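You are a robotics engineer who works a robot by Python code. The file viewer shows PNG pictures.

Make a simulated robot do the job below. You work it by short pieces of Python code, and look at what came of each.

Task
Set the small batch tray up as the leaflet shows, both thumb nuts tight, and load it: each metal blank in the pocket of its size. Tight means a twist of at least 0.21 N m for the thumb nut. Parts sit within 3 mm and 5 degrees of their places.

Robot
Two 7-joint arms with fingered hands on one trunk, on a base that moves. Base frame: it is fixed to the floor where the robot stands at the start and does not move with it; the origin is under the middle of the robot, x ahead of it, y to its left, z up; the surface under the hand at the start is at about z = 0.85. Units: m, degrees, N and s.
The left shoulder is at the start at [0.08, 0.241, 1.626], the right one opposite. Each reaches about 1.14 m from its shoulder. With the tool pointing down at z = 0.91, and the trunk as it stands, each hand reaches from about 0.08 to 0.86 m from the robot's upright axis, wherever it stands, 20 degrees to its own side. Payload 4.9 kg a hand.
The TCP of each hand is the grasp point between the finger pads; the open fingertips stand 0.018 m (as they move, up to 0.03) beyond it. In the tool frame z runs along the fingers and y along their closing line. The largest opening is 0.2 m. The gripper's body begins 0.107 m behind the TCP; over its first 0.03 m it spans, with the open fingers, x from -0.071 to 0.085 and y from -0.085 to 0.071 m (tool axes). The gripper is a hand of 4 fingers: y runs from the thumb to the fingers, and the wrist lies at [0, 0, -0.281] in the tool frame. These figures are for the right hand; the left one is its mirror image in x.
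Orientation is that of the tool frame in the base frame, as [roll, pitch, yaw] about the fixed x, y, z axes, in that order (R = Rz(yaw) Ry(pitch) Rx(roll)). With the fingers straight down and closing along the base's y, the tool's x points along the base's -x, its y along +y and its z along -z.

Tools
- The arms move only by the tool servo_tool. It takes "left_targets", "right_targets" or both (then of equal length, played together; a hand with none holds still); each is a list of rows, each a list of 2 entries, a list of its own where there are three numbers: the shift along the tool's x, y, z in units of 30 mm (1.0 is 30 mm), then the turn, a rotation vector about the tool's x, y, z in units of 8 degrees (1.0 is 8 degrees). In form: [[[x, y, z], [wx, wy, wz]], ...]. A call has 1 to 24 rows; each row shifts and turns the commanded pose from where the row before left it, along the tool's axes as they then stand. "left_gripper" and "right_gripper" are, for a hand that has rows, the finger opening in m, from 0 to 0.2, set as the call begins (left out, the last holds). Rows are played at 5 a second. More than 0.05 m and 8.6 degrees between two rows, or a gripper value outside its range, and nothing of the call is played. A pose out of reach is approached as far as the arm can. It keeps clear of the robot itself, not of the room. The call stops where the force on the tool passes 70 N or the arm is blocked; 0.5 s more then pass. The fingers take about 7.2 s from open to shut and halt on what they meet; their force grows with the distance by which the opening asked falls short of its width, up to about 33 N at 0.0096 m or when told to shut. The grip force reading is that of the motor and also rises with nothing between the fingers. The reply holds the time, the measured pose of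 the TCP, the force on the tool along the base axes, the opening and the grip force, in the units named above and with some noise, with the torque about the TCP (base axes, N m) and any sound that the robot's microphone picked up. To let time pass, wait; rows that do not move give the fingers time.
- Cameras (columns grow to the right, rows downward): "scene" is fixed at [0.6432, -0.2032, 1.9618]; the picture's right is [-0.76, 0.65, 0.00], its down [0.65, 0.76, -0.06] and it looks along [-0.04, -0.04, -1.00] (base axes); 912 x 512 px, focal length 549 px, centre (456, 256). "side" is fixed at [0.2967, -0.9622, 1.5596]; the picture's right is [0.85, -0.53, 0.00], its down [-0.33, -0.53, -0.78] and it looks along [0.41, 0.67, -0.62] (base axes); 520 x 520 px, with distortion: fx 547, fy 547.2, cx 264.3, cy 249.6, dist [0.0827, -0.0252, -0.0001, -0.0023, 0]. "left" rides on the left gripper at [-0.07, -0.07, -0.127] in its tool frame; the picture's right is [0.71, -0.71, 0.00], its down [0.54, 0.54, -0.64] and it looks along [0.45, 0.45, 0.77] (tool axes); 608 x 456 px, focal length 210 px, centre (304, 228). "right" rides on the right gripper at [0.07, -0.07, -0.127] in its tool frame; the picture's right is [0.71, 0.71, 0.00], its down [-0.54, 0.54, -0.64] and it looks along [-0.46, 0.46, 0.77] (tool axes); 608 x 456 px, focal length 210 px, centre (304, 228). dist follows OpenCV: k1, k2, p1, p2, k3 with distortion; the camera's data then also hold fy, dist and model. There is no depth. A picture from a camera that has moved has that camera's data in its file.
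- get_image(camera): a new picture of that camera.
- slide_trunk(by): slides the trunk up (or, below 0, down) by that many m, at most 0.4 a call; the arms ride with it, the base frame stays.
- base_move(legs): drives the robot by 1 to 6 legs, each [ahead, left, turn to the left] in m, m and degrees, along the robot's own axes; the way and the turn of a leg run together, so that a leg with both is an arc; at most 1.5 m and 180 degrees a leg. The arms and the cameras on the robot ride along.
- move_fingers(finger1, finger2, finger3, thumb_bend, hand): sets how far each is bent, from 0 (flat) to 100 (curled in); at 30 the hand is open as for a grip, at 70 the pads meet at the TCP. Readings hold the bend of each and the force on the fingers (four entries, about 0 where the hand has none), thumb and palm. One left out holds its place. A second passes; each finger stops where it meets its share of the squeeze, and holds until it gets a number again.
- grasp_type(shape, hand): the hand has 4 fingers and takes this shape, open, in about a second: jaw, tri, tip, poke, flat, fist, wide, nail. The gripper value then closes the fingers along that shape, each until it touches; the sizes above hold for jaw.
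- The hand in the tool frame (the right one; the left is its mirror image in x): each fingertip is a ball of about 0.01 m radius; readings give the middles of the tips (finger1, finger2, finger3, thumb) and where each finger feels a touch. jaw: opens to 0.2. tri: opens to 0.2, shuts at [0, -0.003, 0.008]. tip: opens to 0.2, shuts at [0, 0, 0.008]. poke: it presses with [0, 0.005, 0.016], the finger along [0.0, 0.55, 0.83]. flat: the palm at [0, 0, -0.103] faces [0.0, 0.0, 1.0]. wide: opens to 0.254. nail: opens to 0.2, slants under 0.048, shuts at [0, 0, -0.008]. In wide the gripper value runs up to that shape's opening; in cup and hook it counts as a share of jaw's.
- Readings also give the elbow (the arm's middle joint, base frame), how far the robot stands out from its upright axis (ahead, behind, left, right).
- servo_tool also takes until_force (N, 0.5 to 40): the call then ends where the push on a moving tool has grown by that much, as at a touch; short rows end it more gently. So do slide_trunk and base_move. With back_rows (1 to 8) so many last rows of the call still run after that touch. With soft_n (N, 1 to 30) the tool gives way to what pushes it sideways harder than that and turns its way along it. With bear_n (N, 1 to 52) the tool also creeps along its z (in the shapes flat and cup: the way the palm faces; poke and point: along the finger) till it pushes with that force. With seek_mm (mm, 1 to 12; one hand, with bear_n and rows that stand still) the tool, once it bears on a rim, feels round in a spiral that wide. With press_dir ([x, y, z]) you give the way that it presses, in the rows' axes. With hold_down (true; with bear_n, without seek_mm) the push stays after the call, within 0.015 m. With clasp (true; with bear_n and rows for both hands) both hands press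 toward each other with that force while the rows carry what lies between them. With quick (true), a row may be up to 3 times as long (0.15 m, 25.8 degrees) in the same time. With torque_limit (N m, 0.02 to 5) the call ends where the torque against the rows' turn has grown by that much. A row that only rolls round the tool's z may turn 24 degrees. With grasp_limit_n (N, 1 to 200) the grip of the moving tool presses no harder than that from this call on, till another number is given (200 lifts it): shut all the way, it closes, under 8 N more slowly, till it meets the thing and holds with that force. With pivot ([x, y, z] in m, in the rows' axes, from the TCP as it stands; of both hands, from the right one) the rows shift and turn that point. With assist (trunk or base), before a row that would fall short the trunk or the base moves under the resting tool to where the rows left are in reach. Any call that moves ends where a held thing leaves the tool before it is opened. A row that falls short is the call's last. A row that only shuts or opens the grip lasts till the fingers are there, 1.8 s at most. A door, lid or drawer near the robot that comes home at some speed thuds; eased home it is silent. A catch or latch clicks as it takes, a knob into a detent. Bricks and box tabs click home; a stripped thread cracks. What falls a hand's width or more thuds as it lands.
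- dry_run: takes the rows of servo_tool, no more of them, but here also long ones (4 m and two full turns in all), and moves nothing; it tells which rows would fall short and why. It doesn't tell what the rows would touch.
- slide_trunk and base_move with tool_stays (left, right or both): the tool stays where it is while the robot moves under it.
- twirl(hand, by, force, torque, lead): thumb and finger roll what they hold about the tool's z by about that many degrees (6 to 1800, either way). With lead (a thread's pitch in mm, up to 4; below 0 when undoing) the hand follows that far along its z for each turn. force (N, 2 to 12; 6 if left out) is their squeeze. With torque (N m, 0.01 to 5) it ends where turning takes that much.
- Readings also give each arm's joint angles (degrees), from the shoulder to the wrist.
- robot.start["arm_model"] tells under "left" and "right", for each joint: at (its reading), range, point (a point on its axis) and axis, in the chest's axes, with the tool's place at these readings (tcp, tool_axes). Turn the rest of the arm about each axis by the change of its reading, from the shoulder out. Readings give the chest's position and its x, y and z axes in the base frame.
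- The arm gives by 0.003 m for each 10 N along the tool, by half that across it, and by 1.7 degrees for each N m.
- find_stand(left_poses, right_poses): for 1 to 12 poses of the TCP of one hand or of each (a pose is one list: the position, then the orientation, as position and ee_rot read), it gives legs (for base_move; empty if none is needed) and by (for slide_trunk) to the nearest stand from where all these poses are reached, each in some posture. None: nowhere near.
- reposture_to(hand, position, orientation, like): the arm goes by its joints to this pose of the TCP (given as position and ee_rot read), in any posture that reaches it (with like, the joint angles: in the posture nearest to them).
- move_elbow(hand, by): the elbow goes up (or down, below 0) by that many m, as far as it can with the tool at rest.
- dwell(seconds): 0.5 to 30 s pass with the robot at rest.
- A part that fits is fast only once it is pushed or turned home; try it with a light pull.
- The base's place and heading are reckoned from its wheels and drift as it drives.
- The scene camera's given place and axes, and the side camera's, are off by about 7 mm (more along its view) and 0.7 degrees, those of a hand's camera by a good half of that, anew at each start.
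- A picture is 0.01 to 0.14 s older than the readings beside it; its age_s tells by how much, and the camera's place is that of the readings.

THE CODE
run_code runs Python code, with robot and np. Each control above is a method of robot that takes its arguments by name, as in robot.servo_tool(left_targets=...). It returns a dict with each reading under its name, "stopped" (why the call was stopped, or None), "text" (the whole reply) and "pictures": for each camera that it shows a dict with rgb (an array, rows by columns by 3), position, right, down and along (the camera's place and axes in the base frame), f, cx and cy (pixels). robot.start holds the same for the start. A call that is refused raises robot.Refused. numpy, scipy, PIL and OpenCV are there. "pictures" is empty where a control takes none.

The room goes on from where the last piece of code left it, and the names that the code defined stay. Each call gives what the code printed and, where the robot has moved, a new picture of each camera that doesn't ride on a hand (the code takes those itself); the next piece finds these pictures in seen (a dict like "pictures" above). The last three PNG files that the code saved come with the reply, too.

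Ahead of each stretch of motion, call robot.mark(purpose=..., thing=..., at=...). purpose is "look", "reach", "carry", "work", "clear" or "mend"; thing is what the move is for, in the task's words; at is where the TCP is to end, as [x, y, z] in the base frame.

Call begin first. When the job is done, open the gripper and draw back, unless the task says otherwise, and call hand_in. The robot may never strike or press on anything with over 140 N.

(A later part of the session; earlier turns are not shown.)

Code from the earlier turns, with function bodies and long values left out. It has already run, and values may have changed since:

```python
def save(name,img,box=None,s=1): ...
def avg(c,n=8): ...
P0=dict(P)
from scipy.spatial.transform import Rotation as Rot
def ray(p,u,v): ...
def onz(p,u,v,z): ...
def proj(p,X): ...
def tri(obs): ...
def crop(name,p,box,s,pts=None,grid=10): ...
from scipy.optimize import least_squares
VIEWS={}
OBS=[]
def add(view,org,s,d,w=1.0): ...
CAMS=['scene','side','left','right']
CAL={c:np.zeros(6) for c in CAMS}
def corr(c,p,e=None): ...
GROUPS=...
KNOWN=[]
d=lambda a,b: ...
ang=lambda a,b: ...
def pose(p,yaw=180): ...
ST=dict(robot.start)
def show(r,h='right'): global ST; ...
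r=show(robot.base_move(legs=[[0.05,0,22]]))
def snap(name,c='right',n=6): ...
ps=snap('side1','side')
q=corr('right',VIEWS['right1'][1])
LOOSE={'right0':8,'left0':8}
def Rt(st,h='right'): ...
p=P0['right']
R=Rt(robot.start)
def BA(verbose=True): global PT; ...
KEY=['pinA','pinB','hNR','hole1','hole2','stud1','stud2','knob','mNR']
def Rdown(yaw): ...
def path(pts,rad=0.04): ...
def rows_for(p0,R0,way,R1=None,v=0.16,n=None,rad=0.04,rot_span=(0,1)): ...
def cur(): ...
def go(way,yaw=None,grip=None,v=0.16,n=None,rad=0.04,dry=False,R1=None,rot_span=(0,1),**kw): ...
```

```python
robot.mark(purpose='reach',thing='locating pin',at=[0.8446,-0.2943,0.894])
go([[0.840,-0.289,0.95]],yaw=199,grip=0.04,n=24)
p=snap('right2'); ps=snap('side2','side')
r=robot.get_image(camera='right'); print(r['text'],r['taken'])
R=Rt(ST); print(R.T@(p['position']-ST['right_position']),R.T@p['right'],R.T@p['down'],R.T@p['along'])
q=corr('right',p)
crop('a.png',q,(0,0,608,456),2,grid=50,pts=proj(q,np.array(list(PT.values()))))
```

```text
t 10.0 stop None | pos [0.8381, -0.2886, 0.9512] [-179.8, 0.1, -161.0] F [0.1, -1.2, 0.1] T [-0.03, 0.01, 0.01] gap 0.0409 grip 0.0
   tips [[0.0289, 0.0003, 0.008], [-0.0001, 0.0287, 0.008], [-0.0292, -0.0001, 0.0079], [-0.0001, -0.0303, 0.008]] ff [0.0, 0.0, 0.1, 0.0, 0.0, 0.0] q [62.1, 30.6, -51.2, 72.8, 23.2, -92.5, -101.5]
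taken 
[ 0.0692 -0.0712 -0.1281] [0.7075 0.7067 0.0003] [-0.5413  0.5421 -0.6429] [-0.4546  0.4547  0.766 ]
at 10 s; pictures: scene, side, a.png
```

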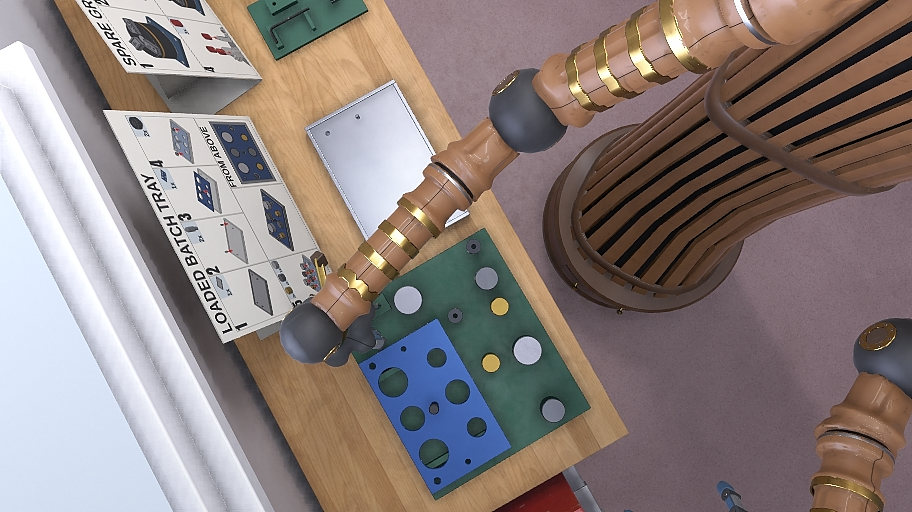

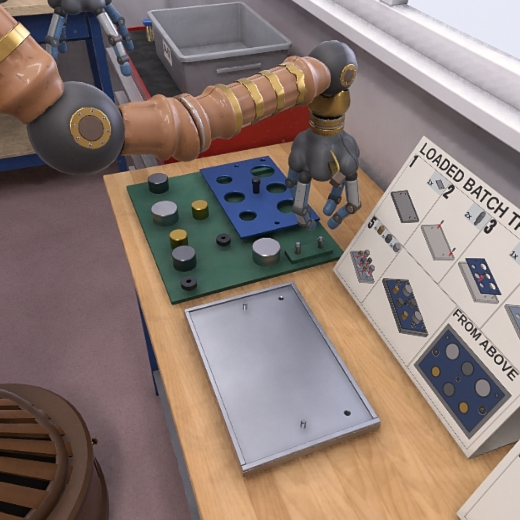

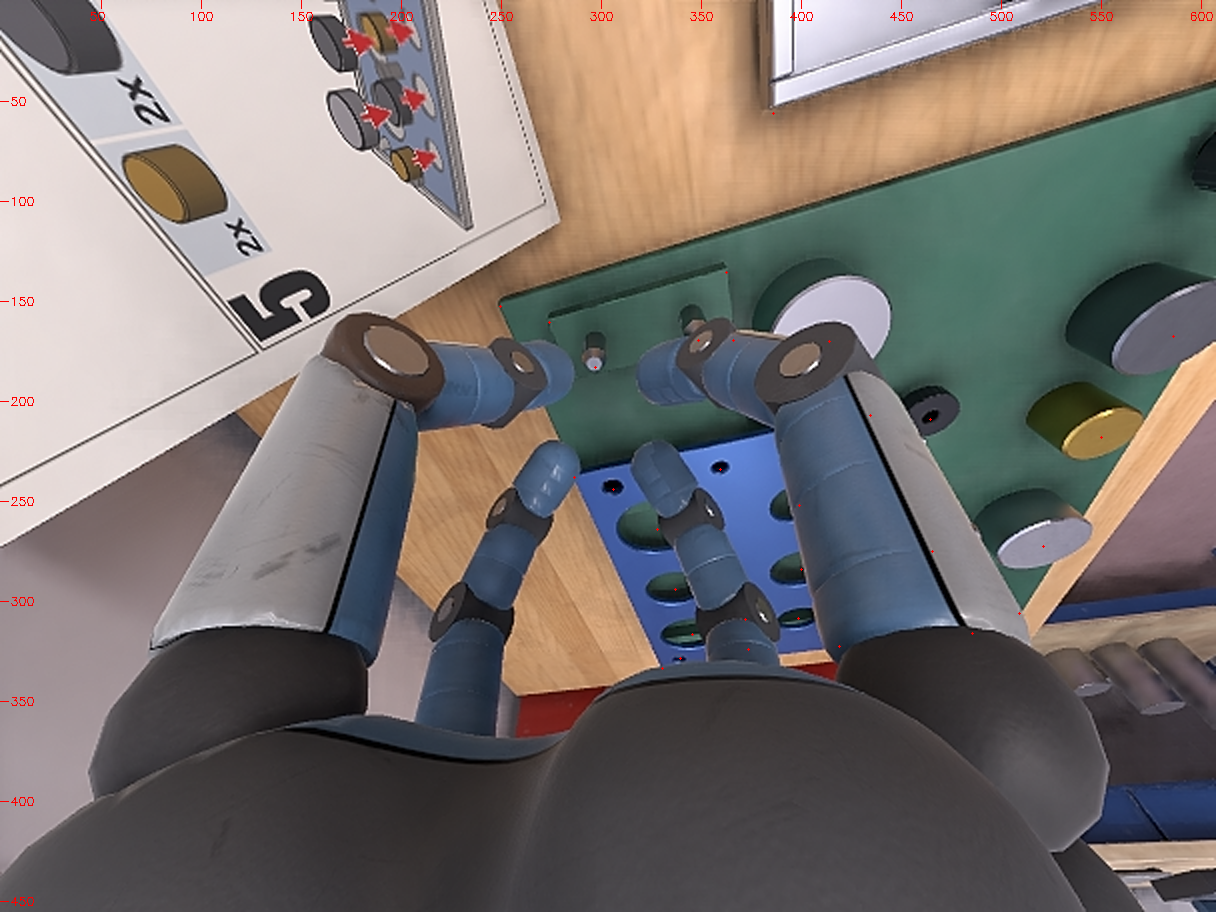

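```python
def tipsW(st=None):
    st=st or ST
    return np.array(st['right_position'])+np.array(st['right_fingertips'])@Rt(st).T
q=corr('right',VIEWS['right2'][1])
crop('a.png',q,(235,120,405,270),7,pts=proj(q,tipsW()))
q2=corr('side',VIEWS['side2'][1])
crop('b.png',q2,(265,150,395,280),9,pts=proj(q2,tipsW()))
crop('c.png',q,(370,30,608,300),4)
```

```text
at 10 s; pictures: a.png, b.png, c.png
```

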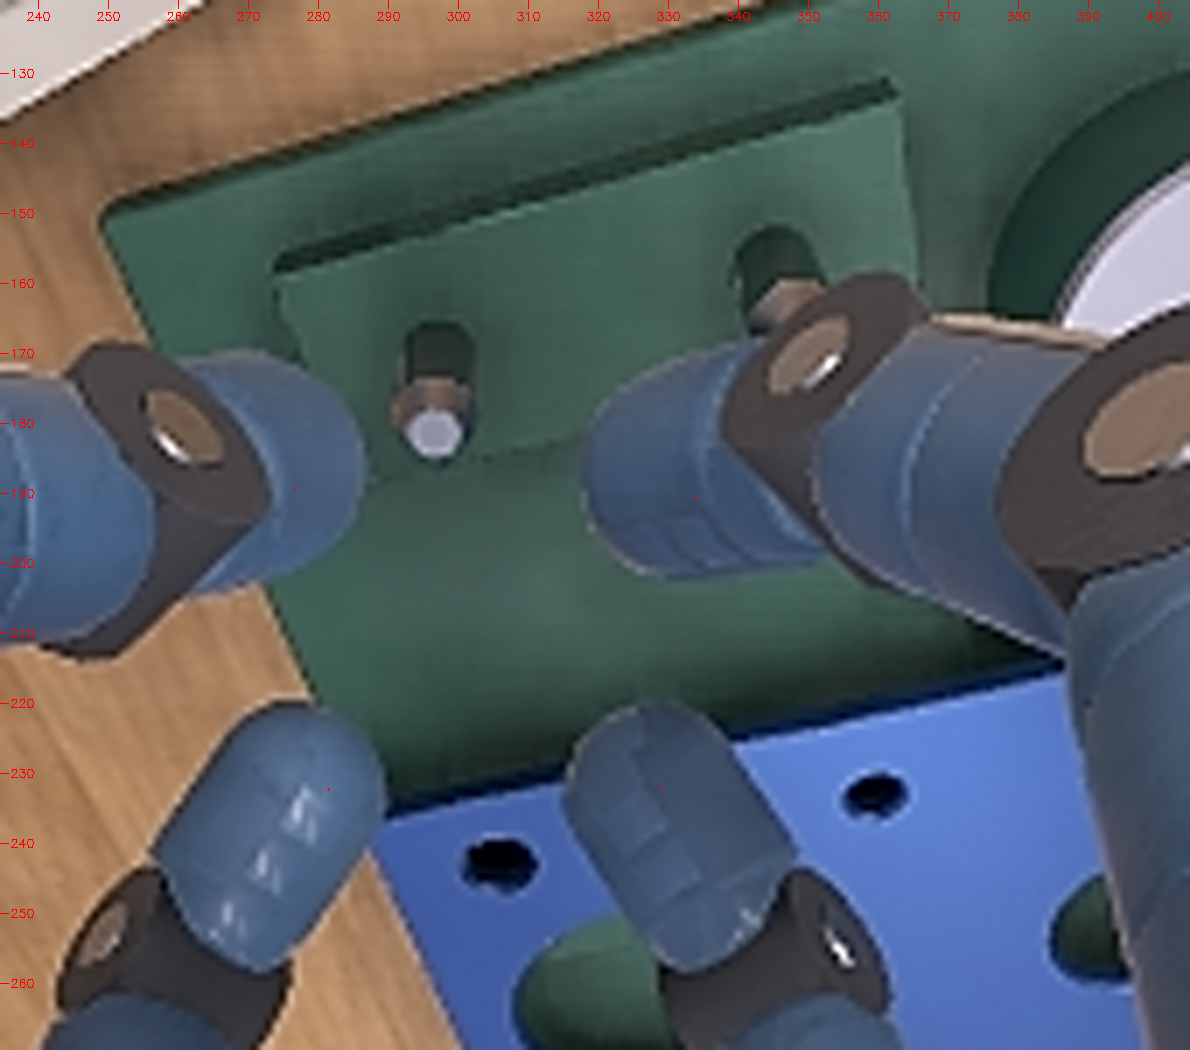

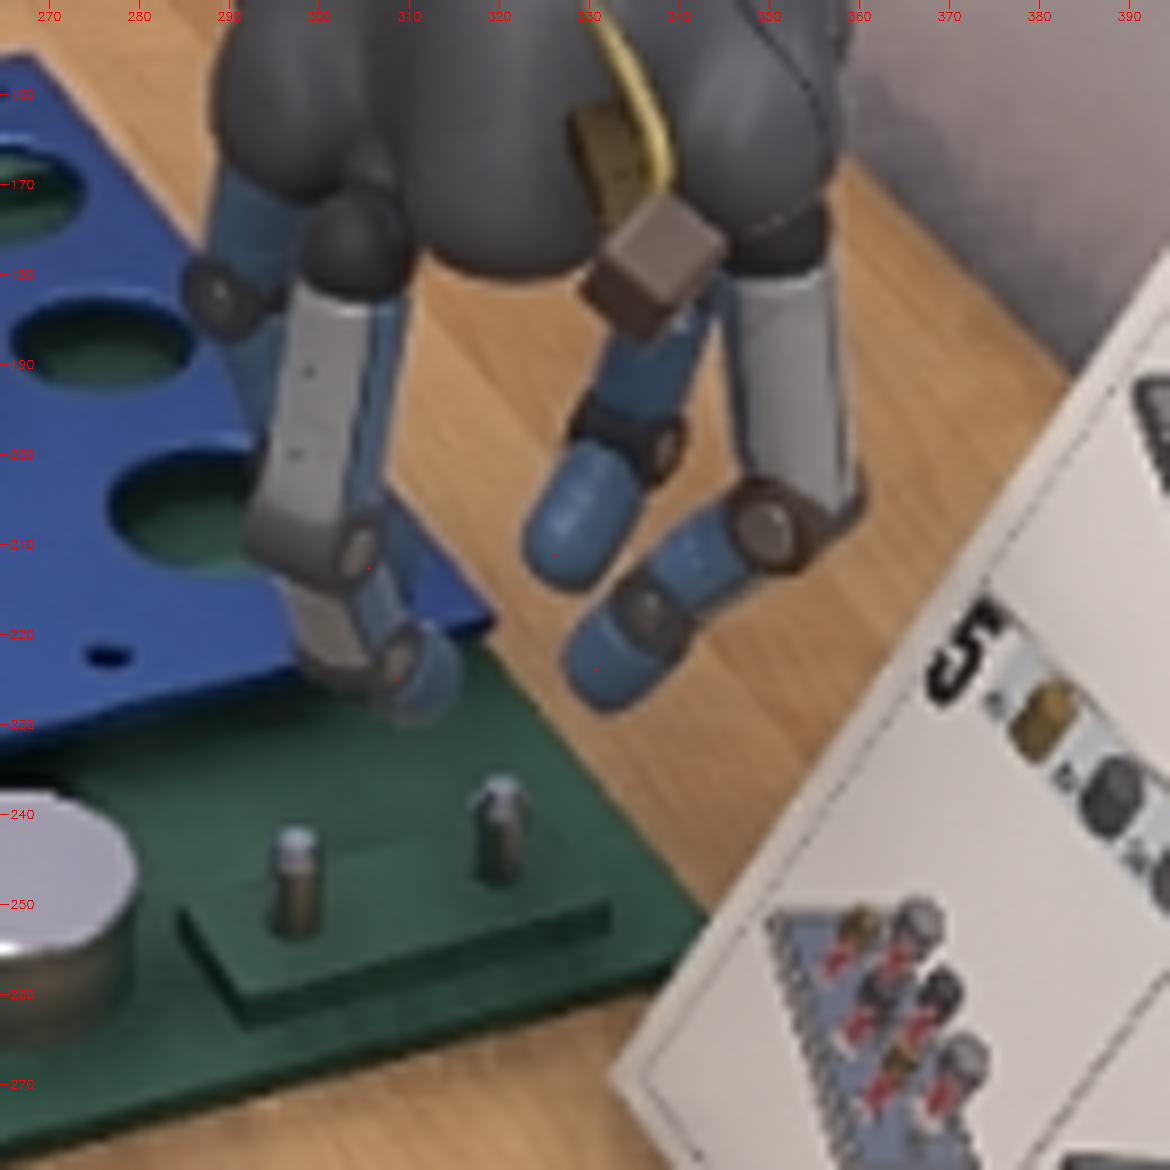

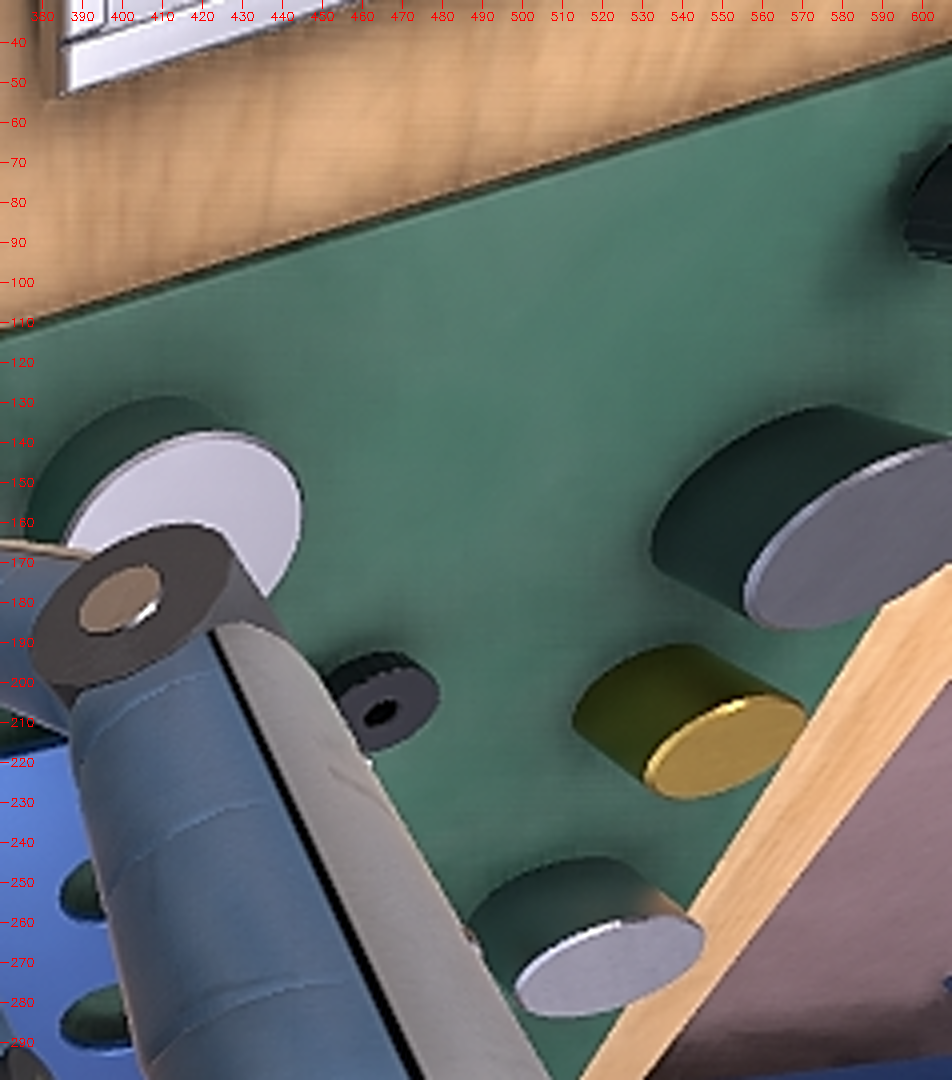

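```python
a_=np.array([-0.4555,0.4555,0.7649]); a_/=np.linalg.norm(a_); r_=np.array([1,1,0])/2**.5
RN=np.stack([r_,np.cross(a_,r_),a_],1); CN=np.array([0.07,-0.07,-0.127])
def toolpose(p):
    R=np.stack([p['right'],p['down'],p['along']],1); U,_,Vt=np.linalg.svd(R); R=U@Vt@RN.T
    return np.array(p['position'])-R@CN,R
def cur(): return toolpose(robot.get_image(camera='right')['pictures']['right'])
def pr():
    p,R=cur(); print('tool',p,Rot.from_matrix(R).as_euler('xyz',degrees=True).round(2))
pr()
add('right2',(235,120),7,dict(pinA=(434,434),hNR=(902,99),hFR=(273,276),mFR=(99,222),phR=(499,866),shR=(875,797)))
add('right2',(370,30),4,dict(tFL=(66,94),nut2=(380,713)))
add('right2',(370,30),4,dict(brass1=(727,751),alu2=(609,972)),0.5)
p2,R2=toolpose(VIEWS['right2'][1])
T=np.array([[0.0305,0,0.008],[0,0.0305,0.008],[-0.0305,0,0.008],[0,-0.031,0.008]])
for n,t in zip(['f1','f2','f3','th'],T):
    X=p2+R2@t; PT[n]=X
    for k in range(3): KNOWN.append((n,k,X[k],0.001))
add('right2',(235,120),7,dict(th=(255,470),f1=(690,465),f3=(294,793),f2=(657,795)),0.3)
add('side2',(265,150),9,dict(th=(607,666),f3=(570,543),f1=(416,678)),0.6)
BA(KEY)
q=corr('right',VIEWS['right2'][1])
def ontoolplane(q,pp,RR,u,v,ax,val):
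    o,d=ray(q,u,v); o=RR.T@(o-pp); d=RR.T@d; return o+d*(val-o[ax])/d[ax]
print('thumb mid',ontoolplane(q,p2,R2,198,174.5,0,0.012),'dist',ontoolplane(q,p2,R2,260.8,180.5,0,0.011))
print('f1 mid',ontoolplane(q,p2,R2,399,178.5,1,-0.012),'dist',ontoolplane(q,p2,R2,350,170.4,1,-0.011))
S=corr('scene',P0['scene']); D=corr('side',P0['side'])
LBL=tri([(S,343.3,294),(D,332.2,268.5),(q,279.5,110.5)])[0]; LTL=tri([(S,223.5,343.5),(D,424,136)])[0]; LBR=tri([(S,249,116),(D,469,457)])[0]
print(LBL,LTL,LBR)
LEAF=np.array([LBL+a*(LTL-LBL)+b*(LBR-LBL) for a in np.linspace(0,1,100) for b in np.linspace(0,1,140)])
from scipy.spatial import cKDTree
LK=cKDTree(LEAF)
def handpts(gap):
    e=(gap-0.04)/2; ch=np.array([[0.03+e,0.008],[0.047+e*.85,-0.015],[0.066+e*.6,-0.045],[0.06,-0.11],[0.06,-0.15]]); pts=[]
    for dx,dy in[(1,0),(0,1),(-1,0),(0,-1)]:
        for a,b in zip(ch[:-1],ch[1:]):
            for t in np.linspace(0,1,8):
                r,z=a+(b-a)*t; pts.append([r*dx,r*dy,z])
    pts.append([0.078,-0.078,-0.135]); return np.array(pts)
for yaw in [199,185,175,169,160,150]:
    X=np.r_[PT['pinA'][:2],0.892]+handpts(0.04)@Rdown(yaw).T
    print(yaw,LK.query(X)[0].min()-0.014)
```

```text
tool [ 0.8391 -0.2897  0.9521] [-179.72    0.04 -160.97]
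scene [-2.8902  3.2445 -2.4248] [ 0.2761 -0.6283 -0.1701]
side [ 0.1329 -1.895   4.5497] [-0.6384  0.1944  0.1177]
left [1.5702 0.0302 6.256 ] [-0.0128 -0.0685  0.1647]
right [0.9309 1.106  3.0173] [ 0.133  -0.0225 -0.097 ]
hNR [ 0.7726 -0.2988  0.8714] [0.9 1.2 1.6]
hole1 [ 0.6999 -0.3713  0.8681] [1.1 1.3 1.7]
hole2 [ 0.6516 -0.6207  0.868 ] [1.5 1.6 1.7]
knob [ 0.8336 -0.0644  0.913 ] [1.2 1.7 1.9]
mNR [ 0.5322 -0.2687  0.8603] [1.3 1.4 1.8]
pinA [ 0.8442 -0.2931  0.8962] [0.9 1.2 1.6]
pinB [ 0.7953 -0.2846  0.8963] [0.9 1.2 1.6]
stud1 [ 0.6315 -0.3596  0.8816] [1.1 1.3 1.7]
stud2 [ 0.5839 -0.6049  0.8814] [1.5 1.6 1.7]
rms 0.3401573748200964 [('side0', 'hNL', array([-0.1, -1.1])), ('right1', 'knob', array([0. , 1.1])), ('side1', 'stud1', array([-0.1,  0.9])), ('right2', 'f1', array([-0.9,  0.3])), ('side2', 'f1', array([-0.9, -0. ]))]
thumb mid [ 0.012  -0.0706 -0.0473] dist [ 0.011  -0.0446 -0.0155]
f1 mid [ 0.0681 -0.012  -0.0471] dist [ 0.0503 -0.011  -0.0107]
[ 0.8352 -0.3482  0.8589] [ 0.9838 -0.376   1.1121] [ 0.7535 -0.7566  0.8586]
199 -0.0024732507497193905
185 0.004272486879525509
175 0.009397753314992147
169 0.012430394339604857
160 0.01683295509239765
150 0.02041462843537012
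at 10 s; pictures: none, as the robot has not moved
```

```python
RAD=dict(alu1=.028,alu2=.028,steel1=.0228,steel2=.0228,brass1=.018,brass2=.018,nut1=.0145,nut2=.0145,pinA=.006,pinB=.006,knob=.01)
def cyl_d(X,c,r):
    dr=np.maximum(np.linalg.norm(X[:,:2]-c[:2],axis=1)-r,0); dz=np.maximum(X[:,2]-c[2],0); return np.hypot(dr,dz)
def handpts(gap,which=(0,1,2,3)):
    e=(gap-0.04)/2; ch=np.array([[0.03+e,0.008],[0.050+e*.8,-0.011],[0.069+e*.5,-0.047],[0.06,-0.11],[0.06,-0.15]]); pts=[]
    for i in which:
        dx,dy=[(1,0),(0,1),(-1,0),(0,-1)][i]
        for a,b in zip(ch[:-1],ch[1:]):
            for t in np.linspace(0,1,8):
                r,z=a+(b-a)*t; pts.append([r*dx,r*dy,z])
    pts.append([0.078,-0.078,-0.135]); return np.array(pts)
def clear(pos,yaw,gap,obst):
    X=np.array(pos)+handpts(gap)@Rdown(yaw).T
    d={n:cyl_d(X,c,r).min()-0.012 for n,(c,r) in obst.items()}; d['leaf']=LK.query(X)[0].min()-0.014
    return [(n,round(d[n]*1000,1)) for n in sorted(d,key=d.get)[:3]]
OB=lambda ex:{n:(PT[n],RAD[n]) for n in RAD if n not in ex}
for yaw in [190,195,200,205,210]: print('B',yaw,clear(np.r_[PT['pinB'][:2],0.892],yaw,0.028,OB(['pinB'])))
for yaw in [130,135,140,145,150]: print('A',yaw,clear(np.r_[PT['pinA'][:2],0.892],yaw,0.028,OB(['pinA'])))
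```

```text
B 190 [('pinA', np.float64(0.2)), ('alu1', np.float64(0.7)), ('leaf', np.float64(40.2))]
B 195 [('pinA', np.float64(3.6)), ('alu1', np.float64(3.7)), ('leaf', np.float64(37.6))]
B 200 [('alu1', np.float64(3.1)), ('pinA', np.float64(7.0)), ('leaf', np.float64(35.3))]
B 205 [('alu1', np.float64(0.2)), ('pinA', np.float64(10.4)), ('leaf', np.float64(33.5))]
B 210 [('alu1', np.float64(-2.6)), ('pinA', np.float64(13.8)), ('leaf', np.float64(32.0))]
A 130 [('leaf', np.float64(-0.0)), ('pinB', np.float64(14.0)), ('alu1', np.float64(35.7))]
A 135 [('leaf', np.float64(5.0)), ('pinB', np.float64(10.6)), ('alu1', np.float64(32.8))]
A 140 [('pinB', np.float64(7.2)), ('leaf', np.float64(9.8)), ('alu1', np.float64(30.4))]
A 145 [('pinB', np.float64(3.7)), ('leaf', np.float64(15.1)), ('alu1', np.float64(28.5))]
A 150 [('pinB', np.float64(0.2)), ('leaf', np.float64(20.4)), ('alu1', np.float64(27.1))]
at 10 s; pictures: none, as the robot has not moved
```

```python
A=PT['pinA']
go([[A[0],A[1],0.922],[A[0],A[1],0.8925]],yaw=141,grip=0.028,rot_span=(0,0.6),rad=0.015)
pr()
p=snap('right3'); ps=snap('side3','side')
def tipsW():
    p,R=cur(); return p+np.array(ST['right_fingertips'])@R.T
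q=corr('right',p)
crop('a.png',q,(0,0,608,456),2,grid=50,pts=proj(q,np.array(list(PT.values()))))
pp,RR=cur()
crop('b.png',q,(235,140,375,280),8,pts=proj(q,np.r_[tipsW(),[PT['pinA']],[[pp[0],pp[1],PT['pinA'][2]]]]))
q2=corr('side',ps)
crop('c.png',q2,(265,170,395,290),9,pts=proj(q2,tipsW()))
```

```text
t 14.1 stop None | pos [0.8436, -0.2917, 0.8923] [179.8, -0.2, 141.0] F [0.3, 0.8, 0.5] T [0.0, 0.03, 0.01] gap 0.0276 grip 0.1
   tips [[0.0237, -0.0006, 0.0076], [0.0002, 0.024, 0.0079], [-0.0241, 0.0002, 0.0086], [0.0005, -0.0242, 0.0085]] ff [0.0, 0.1, 0.0, 0.0, 0.1, 0.1] q [53.5, 28.9, -39.1, 62.1, 18.0, -85.2, -49.0]
tool [ 0.8433 -0.2921  0.8939] [179.85  -0.18 140.91]
at 14 s; pictures: scene, side, a.png, b.png, c.png
```

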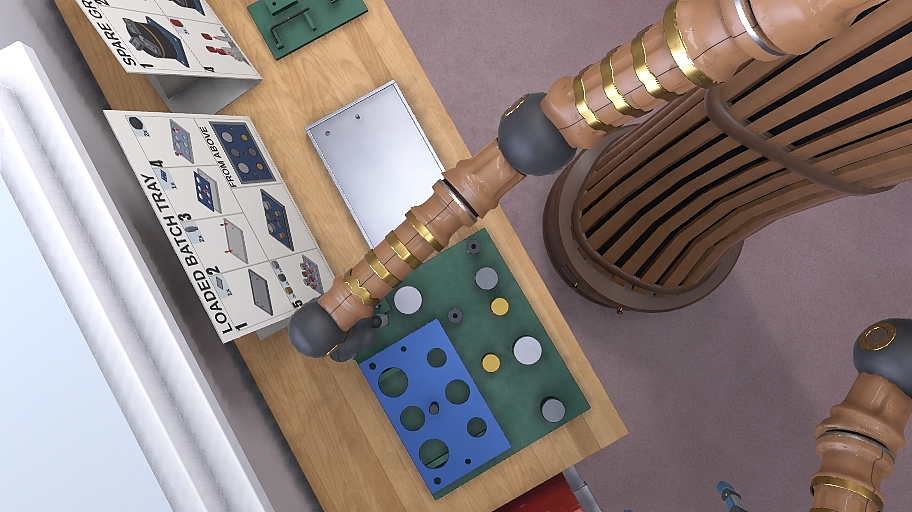

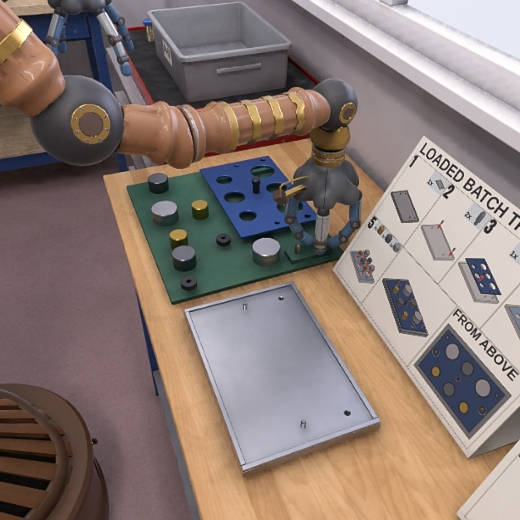

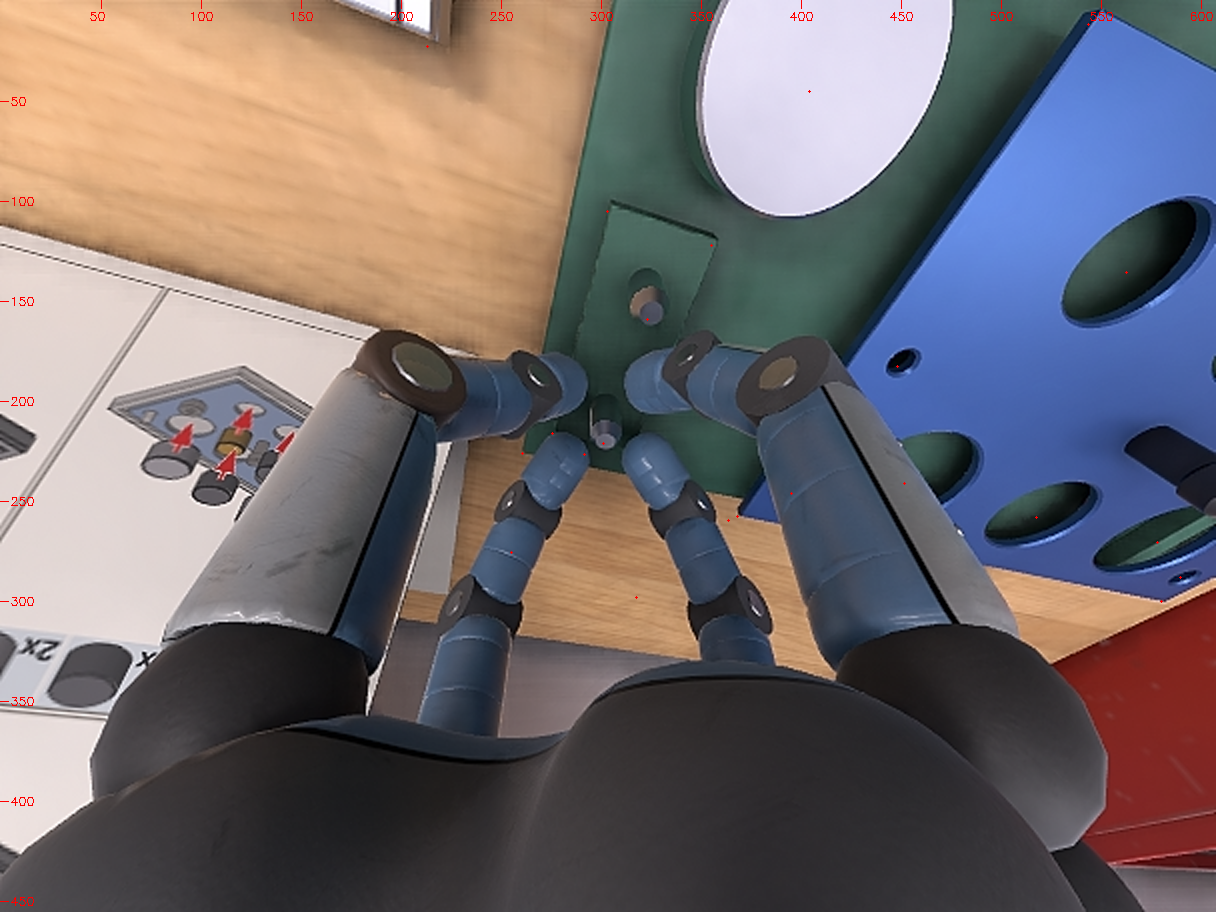

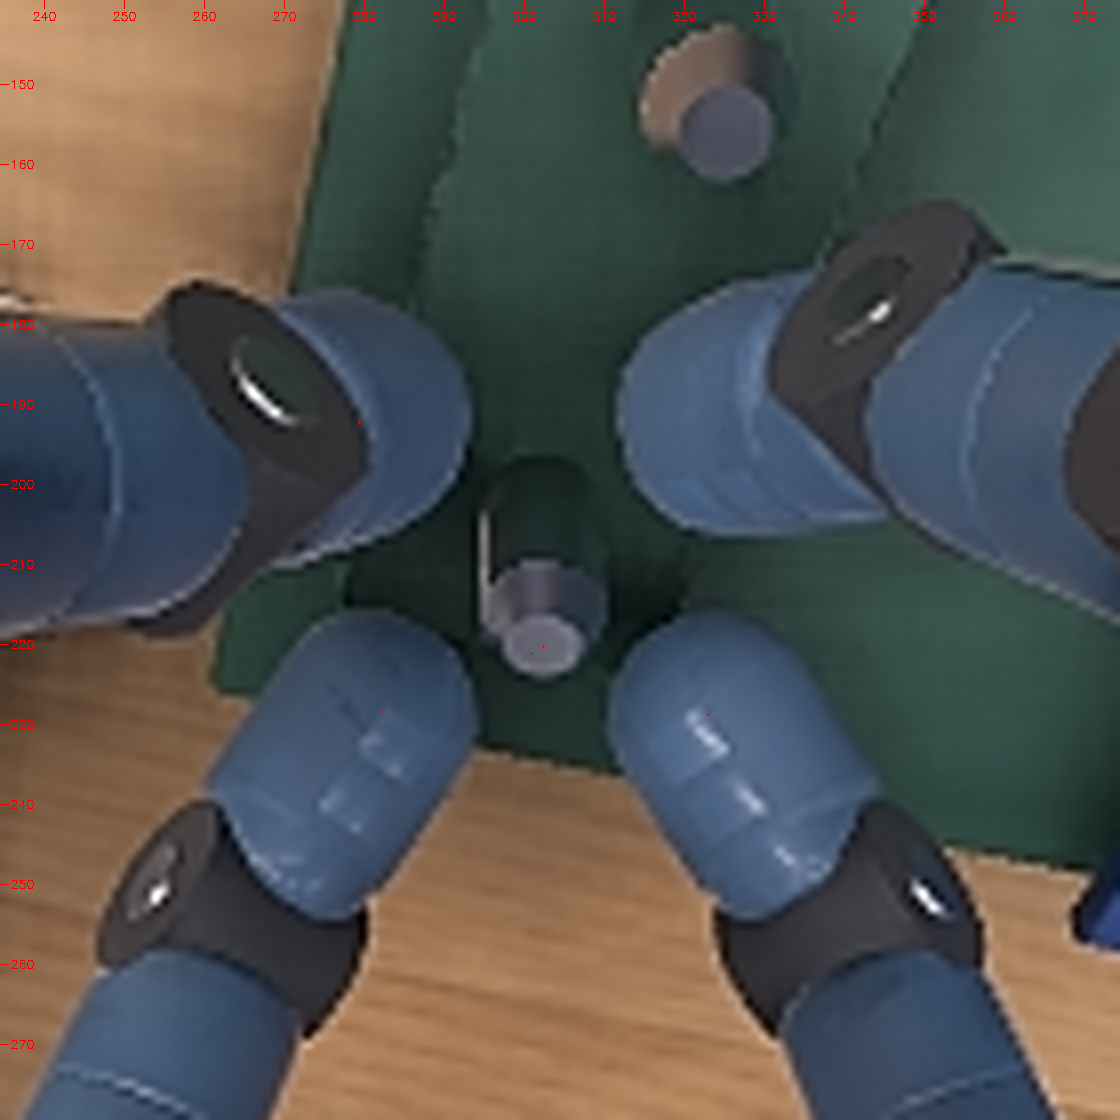

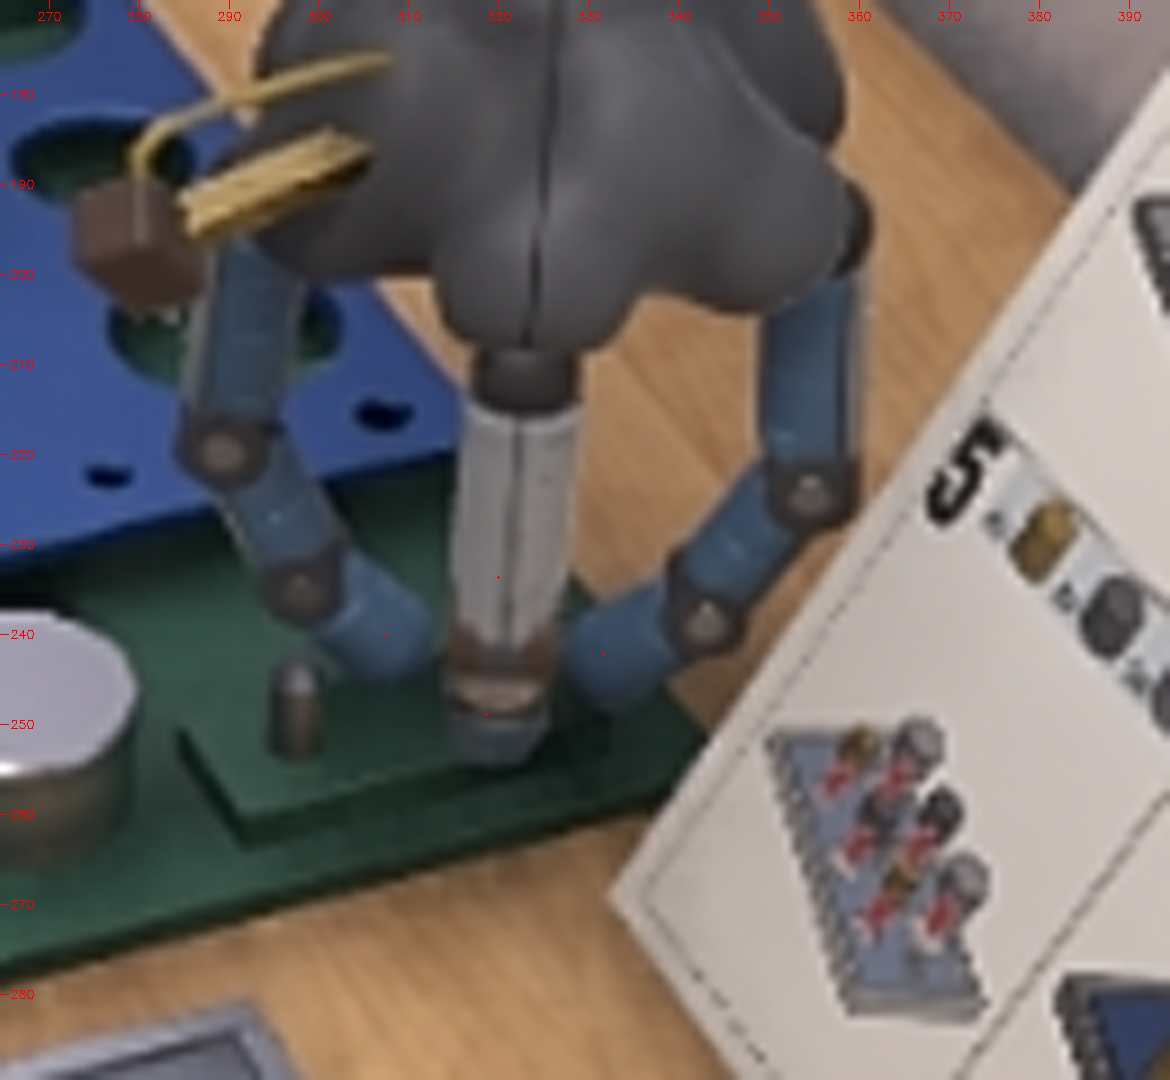

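```python
add('right3',(235,140),8,dict(pinA=(542,645),pinB=(726,132)))
add('right3',(0,0),2,dict(hNR=(611,206),hNL=(716,241),pNR=(1100,11),pFR=(742,516),pFL=(1165,601),phR=(903,361),tFL=(431,37)),0.5)
Z=[[0,0,0],[0,0,0]]
def grip(g,n=1,**kw): return show(robot.servo_tool(right_targets=[Z]*n,right_gripper=g,**kw))
r=grip(0.0,2,grasp_limit_n=20); print(r['text']); pr()
p=snap('right4'); q=corr('right',p); pp,RR=cur()
crop('b.png',q,(235,140,375,280),8,pts=proj(q,np.r_[tipsW(),[[pp[0],pp[1],PT['pinA'][2]]]]))
BA(KEY)
```

```text
t 15.7 stop None | pos [0.8437, -0.2917, 0.8924] [179.8, -0.1, 141.0] F [-0.1, 0.6, -0.4] T [-0.02, 0.02, -0.02] gap 0.0076 grip 20.7
   tips [[0.0126, 0.0009, 0.0084], [-0.0003, 0.0124, 0.0084], [-0.0124, -0.0003, 0.008], [-0.0004, -0.0123, 0.0076]] ff [17.9, 18.5, 17.7, 0.1, 18.6, 0.0] q [53.5, 28.9, -39.1, 62.1, 18.0, -85.2, -49.0]
time_s: 15.7
left_position: [0.635, 0.3428, 1.0937]
left_ee_rot: [179.9, -0.1, -158.5]
left_ft_force: [-0.7, -0.1, 0.3]
left_mean force: [0.07, -0.05, 0.19]
left_ft_torque: [0.03, 0.01, 0.01]
left_finger_gap: 0.1999
left_grasp_force: 0.1
left_shape: jaw
left_bend: [30.0, 30.0, 30.0, 30.0]
left_finger forces: [0.1, 0.1, 0.0, 0.1, 0.0, 0.0]
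left_fingertips: [[-0.1102, 0.0002, 0.008], [0.0, 0.1099, 0.0075], [0.1097, -0.0004, 0.0078], [0.0001, -0.1101, 0.0082]]
left_joint angles: [-29.3, 24.4, 20.9, 93.1, -9.4, -115.7, 96.0]
left_elbow: [0.2525, 0.2469, 1.2344]
right_position: [0.8437, -0.2917, 0.8924]
right_ee_rot: [179.8, -0.1, 141.0]
right_ft_force: [-0.1, 0.6, -0.4]
right_mean force: [-0.02, 0.35, 0.15]
right_ft_torque: [-0.02, 0.02, -0.02]
right_finger_gap: 0.0076
right_grasp_force: 20.7
right_shape: jaw
right_bend: [69.0, 69.0, 69.0, 68.0]
right_finger forces: [17.9, 18.5, 17.7, 0.1, 18.6, 0.0]
right_fingertips: [[0.0126, 0.0009, 0.0084], [-0.0003, 0.0124, 0.0084], [-0.0124, -0.0003, 0.008], [-0.0004, -0.0123, 0.0076]]
right_touch: [[0.006, -0.0002, 0.0079], [0.0002, 0.0061, 0.0084], [-0.0063, -0.0005, 0.0081], [0.0, -0.0059, 0.0068]]
right_joint angles: [53.5, 28.9, -39.1, 62.1, 18.0, -85.2, -49.0]
right_elbow: [0.427, -0.2953, 1.2504]
right joints allow a turn about the tool's z of: [230.0, -140.0]
trunk travel left (down, up): [-0.643, 0.197]
robot x, y, heading: [0.046, 0.0071, 21.5]
stands out: [0.791, 0.3, 0.344, 0.641]
chest position: [0.053, 0.0076, 1.6253]
chest axes: [[0.9307, 0.3658, -0.0041], [-0.3658, 0.9307, 0.0018], [0.0045, -0.0002, 1.0]]
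tool [ 0.8433 -0.292   0.894 ] [179.83  -0.15 140.91]
scene [-2.6058  3.8558 -0.5146] [ 0.2287 -0.6063 -0.2193]
side [-0.311  -2.4412  7.0327] [-0.6738  0.1865  0.0596]
left [ 1.1306 -0.1005  7.796 ] [-0.0177 -0.08    0.1292]
right [1.2008 1.5418 5.7675] [ 0.1629  0.0214 -0.1073]
hNR [ 0.7731 -0.2971  0.8702] [0.5 0.5 1.2]
hole1 [ 0.7003 -0.3695  0.8667] [0.8 0.8 1.3]
hole2 [ 0.6524 -0.6189  0.8666] [1.2 1.2 1.3]
knob [ 0.8337 -0.0628  0.9114] [1.  1.1 1.6]
mNR [ 0.5327 -0.2672  0.8588] [1.  1.1 1.4]
pinA [ 0.8444 -0.2916  0.8952] [0.5 0.5 1.1]
pinB [ 0.7955 -0.283   0.8952] [0.5 0.5 1.1]
stud1 [ 0.632  -0.358   0.8802] [0.9 1.  1.4]
stud2 [ 0.5847 -0.6031  0.88  ] [1.2 1.3 1.4]
rms 6.927983378428397 [('side0', 'hNL', array([-0. , -1.2])), ('right1', 'knob', array([0. , 1.2])), ('side1', 'stud1', array([-0.1,  0.9])), ('right3', 'pFR', array([-0.6, -0.7])), ('right3', 'phR', array([-53.6,  64.9]))]
at 16 s; pictures: scene, side, b.png
```

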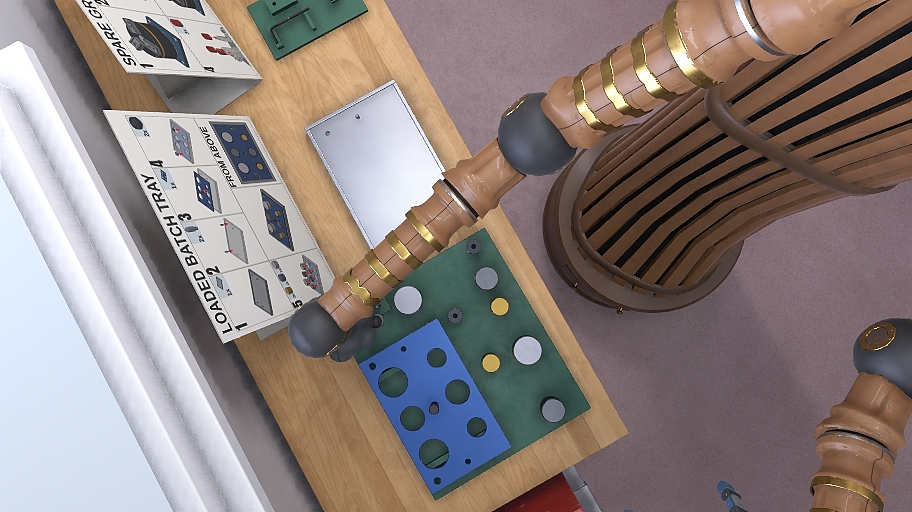

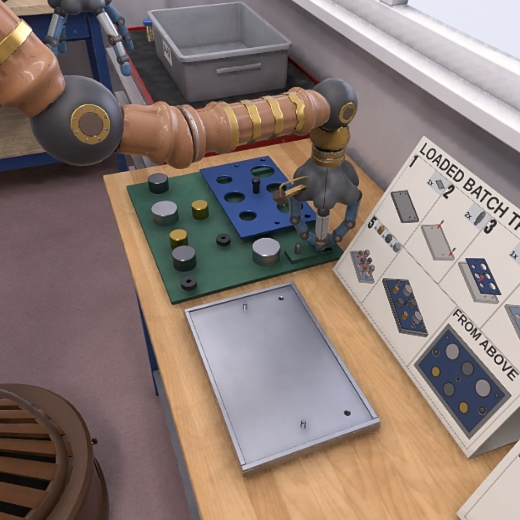

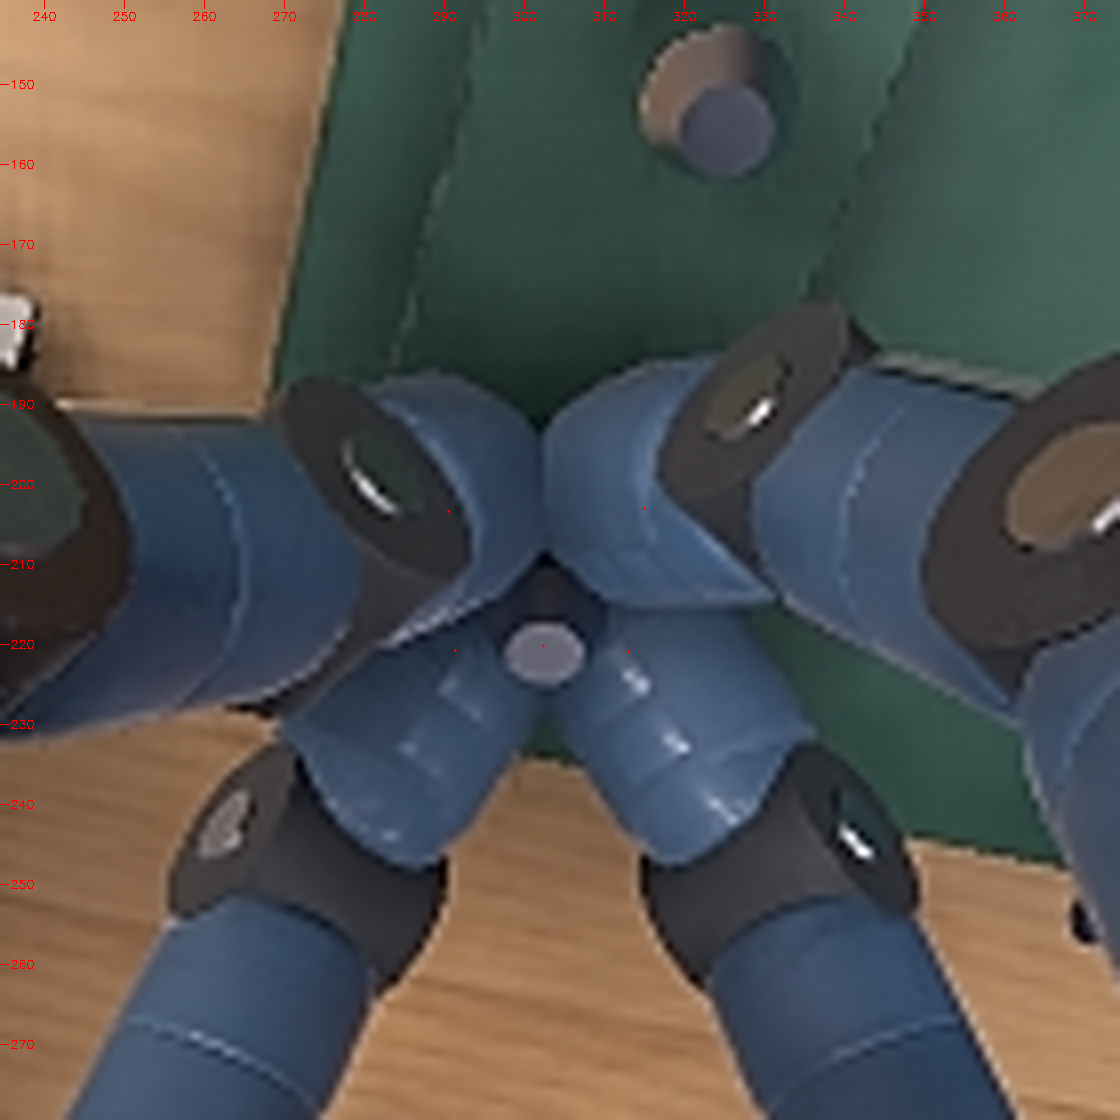

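```python
OBS[:]=[(o[0],'shR',*o[2:]) if (o[0],o[1])==('right3','phR') else o for o in OBS]
BA(KEY)
p0,R0=cur(); H=PT['hole2']
way=[[p0[0],p0[1],0.955],[0.74,-0.33,0.965],[H[0],H[1],0.95],[H[0],H[1],0.922]]
C=path([p0]+way,0.05); s=np.r_[0,np.cumsum(np.linalg.norm(np.diff(C,axis=0),axis=1))]
cl=[]
for t in np.linspace(0,s[-1],30):
    X=[np.interp(t,s,C[:,k]) for k in range(3)]; cl.append(clear(X,141,0.01,OB(['pinA']))[0])
print(cl)
assert min(c[1] for c in cl)>5
robot.mark(purpose='carry',thing='locating pin',at=[float(H[0]),float(H[1]),0.890])
go(way,yaw=141,rad=0.05,n=24); pr()
p=snap('right5'); ps=snap('side5','side'); q=corr('right',p); pp,RR=cur()
crop('a.png',q,(0,0,608,456),2,grid=50,pts=proj(q,np.array(list(PT.values()))))
crop('b.png',q,(235,120,375,260),8,pts=proj(q,[PT['hole2']]))
q2=corr('side',ps)
crop('c.png',q2,(280,330,410,450),9,pts=proj(q2,tipsW()))
```

```text
scene [-2.5046  4.0026 -0.1821] [ 0.2439 -0.617  -0.2093]
side [-0.3292 -2.1641  7.1002] [-0.6564  0.1896  0.0685]
left [ 1.2335 -0.1609  7.6844] [-0.0137 -0.0778  0.1374]
right [1.1357 1.5681 5.6309] [ 0.1786  0.0395 -0.1081]
hNR [ 0.773  -0.2973  0.8703] [0.5 0.5 1.2]
hole1 [ 0.7002 -0.3697  0.8668] [0.8 0.8 1.3]
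hole2 [ 0.6523 -0.6189  0.8668] [1.2 1.2 1.3]
knob [ 0.8336 -0.0631  0.9117] [1.  1.1 1.6]
mNR [ 0.5327 -0.2674  0.8591] [1.  1.1 1.4]
pinA [ 0.8444 -0.2917  0.8952] [0.5 0.5 1.1]
pinB [ 0.7954 -0.283   0.8953] [0.5 0.5 1.1]
stud1 [ 0.632  -0.3581  0.8803] [0.9 1.  1.4]
stud2 [ 0.5846 -0.6031  0.8802] [1.2 1.3 1.4]
rms 0.3540568465764161 [('side0', 'hNL', array([-0. , -1.2])), ('right1', 'knob', array([0. , 1.2])), ('side1', 'stud1', array([-0.1,  0.9]))]
[('pinB', np.float64(7.9)), ('leaf', np.float64(14.1)), ('leaf', np.float64(17.0)), ('leaf', np.float64(22.0)), ('leaf', np.float64(30.6)), ('leaf', np.float64(41.7)), ('pinB', np.float64(45.5)), ('pinB', np.float64(47.6)), ('pinB', np.float64(53.0)), ('pinB', np.float64(61.7)), ('alu1', np.float64(70.7)), ('alu1', np.float64(79.2)), ('alu1', np.float64(89.6)), ('alu1', np.float64(100.4)), ('leaf', np.float64(104.9)), ('leaf', np.float64(105.8)), ('leaf', np.float64(106.8)), ('leaf', np.float64(107.7)), ('leaf', np.float64(108.7)), ('leaf', np.float64(109.6)), ('leaf', np.float64(110.6)), ('leaf', np.float64(111.5)), ('leaf', np.float64(112.5)), ('leaf', np.float64(113.4)), ('leaf', np.float64(114.4)), ('leaf', np.float64(115.3)), ('leaf', np.float64(115.8)), ('leaf', np.float64(115.5)), ('leaf', np.float64(111.9)), ('leaf', np.float64(103.6))]
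t 18.7 stop stopped in row 14 (right hand): the held thing left the tool; the commanded pose is now the measured one | pos [0.7053, -0.449, 0.9564] [179.5, -0.1, 141.0] F [-1.1, -0.1, 0.3] T [0.03, -0.03, -0.02] gap 0.0014 grip 0.0
   tips [[0.0108, 0.0006, 0.009], [-0.0002, 0.0118, 0.0094], [-0.0121, -0.0007, 0.0089], [0.0008, -0.0123, 0.0089]] ff [0.1, 0.1, 0.1, 0.0, 0.1, 0.0] q [77.9, 15.8, -35.5, 87.9, 9.8, -100.5, -71.1]
tool [ 0.7051 -0.45    0.9565] [179.73  -0.25 140.89]
at 21 s; pictures: scene, side, a.png, b.png, c.png
```

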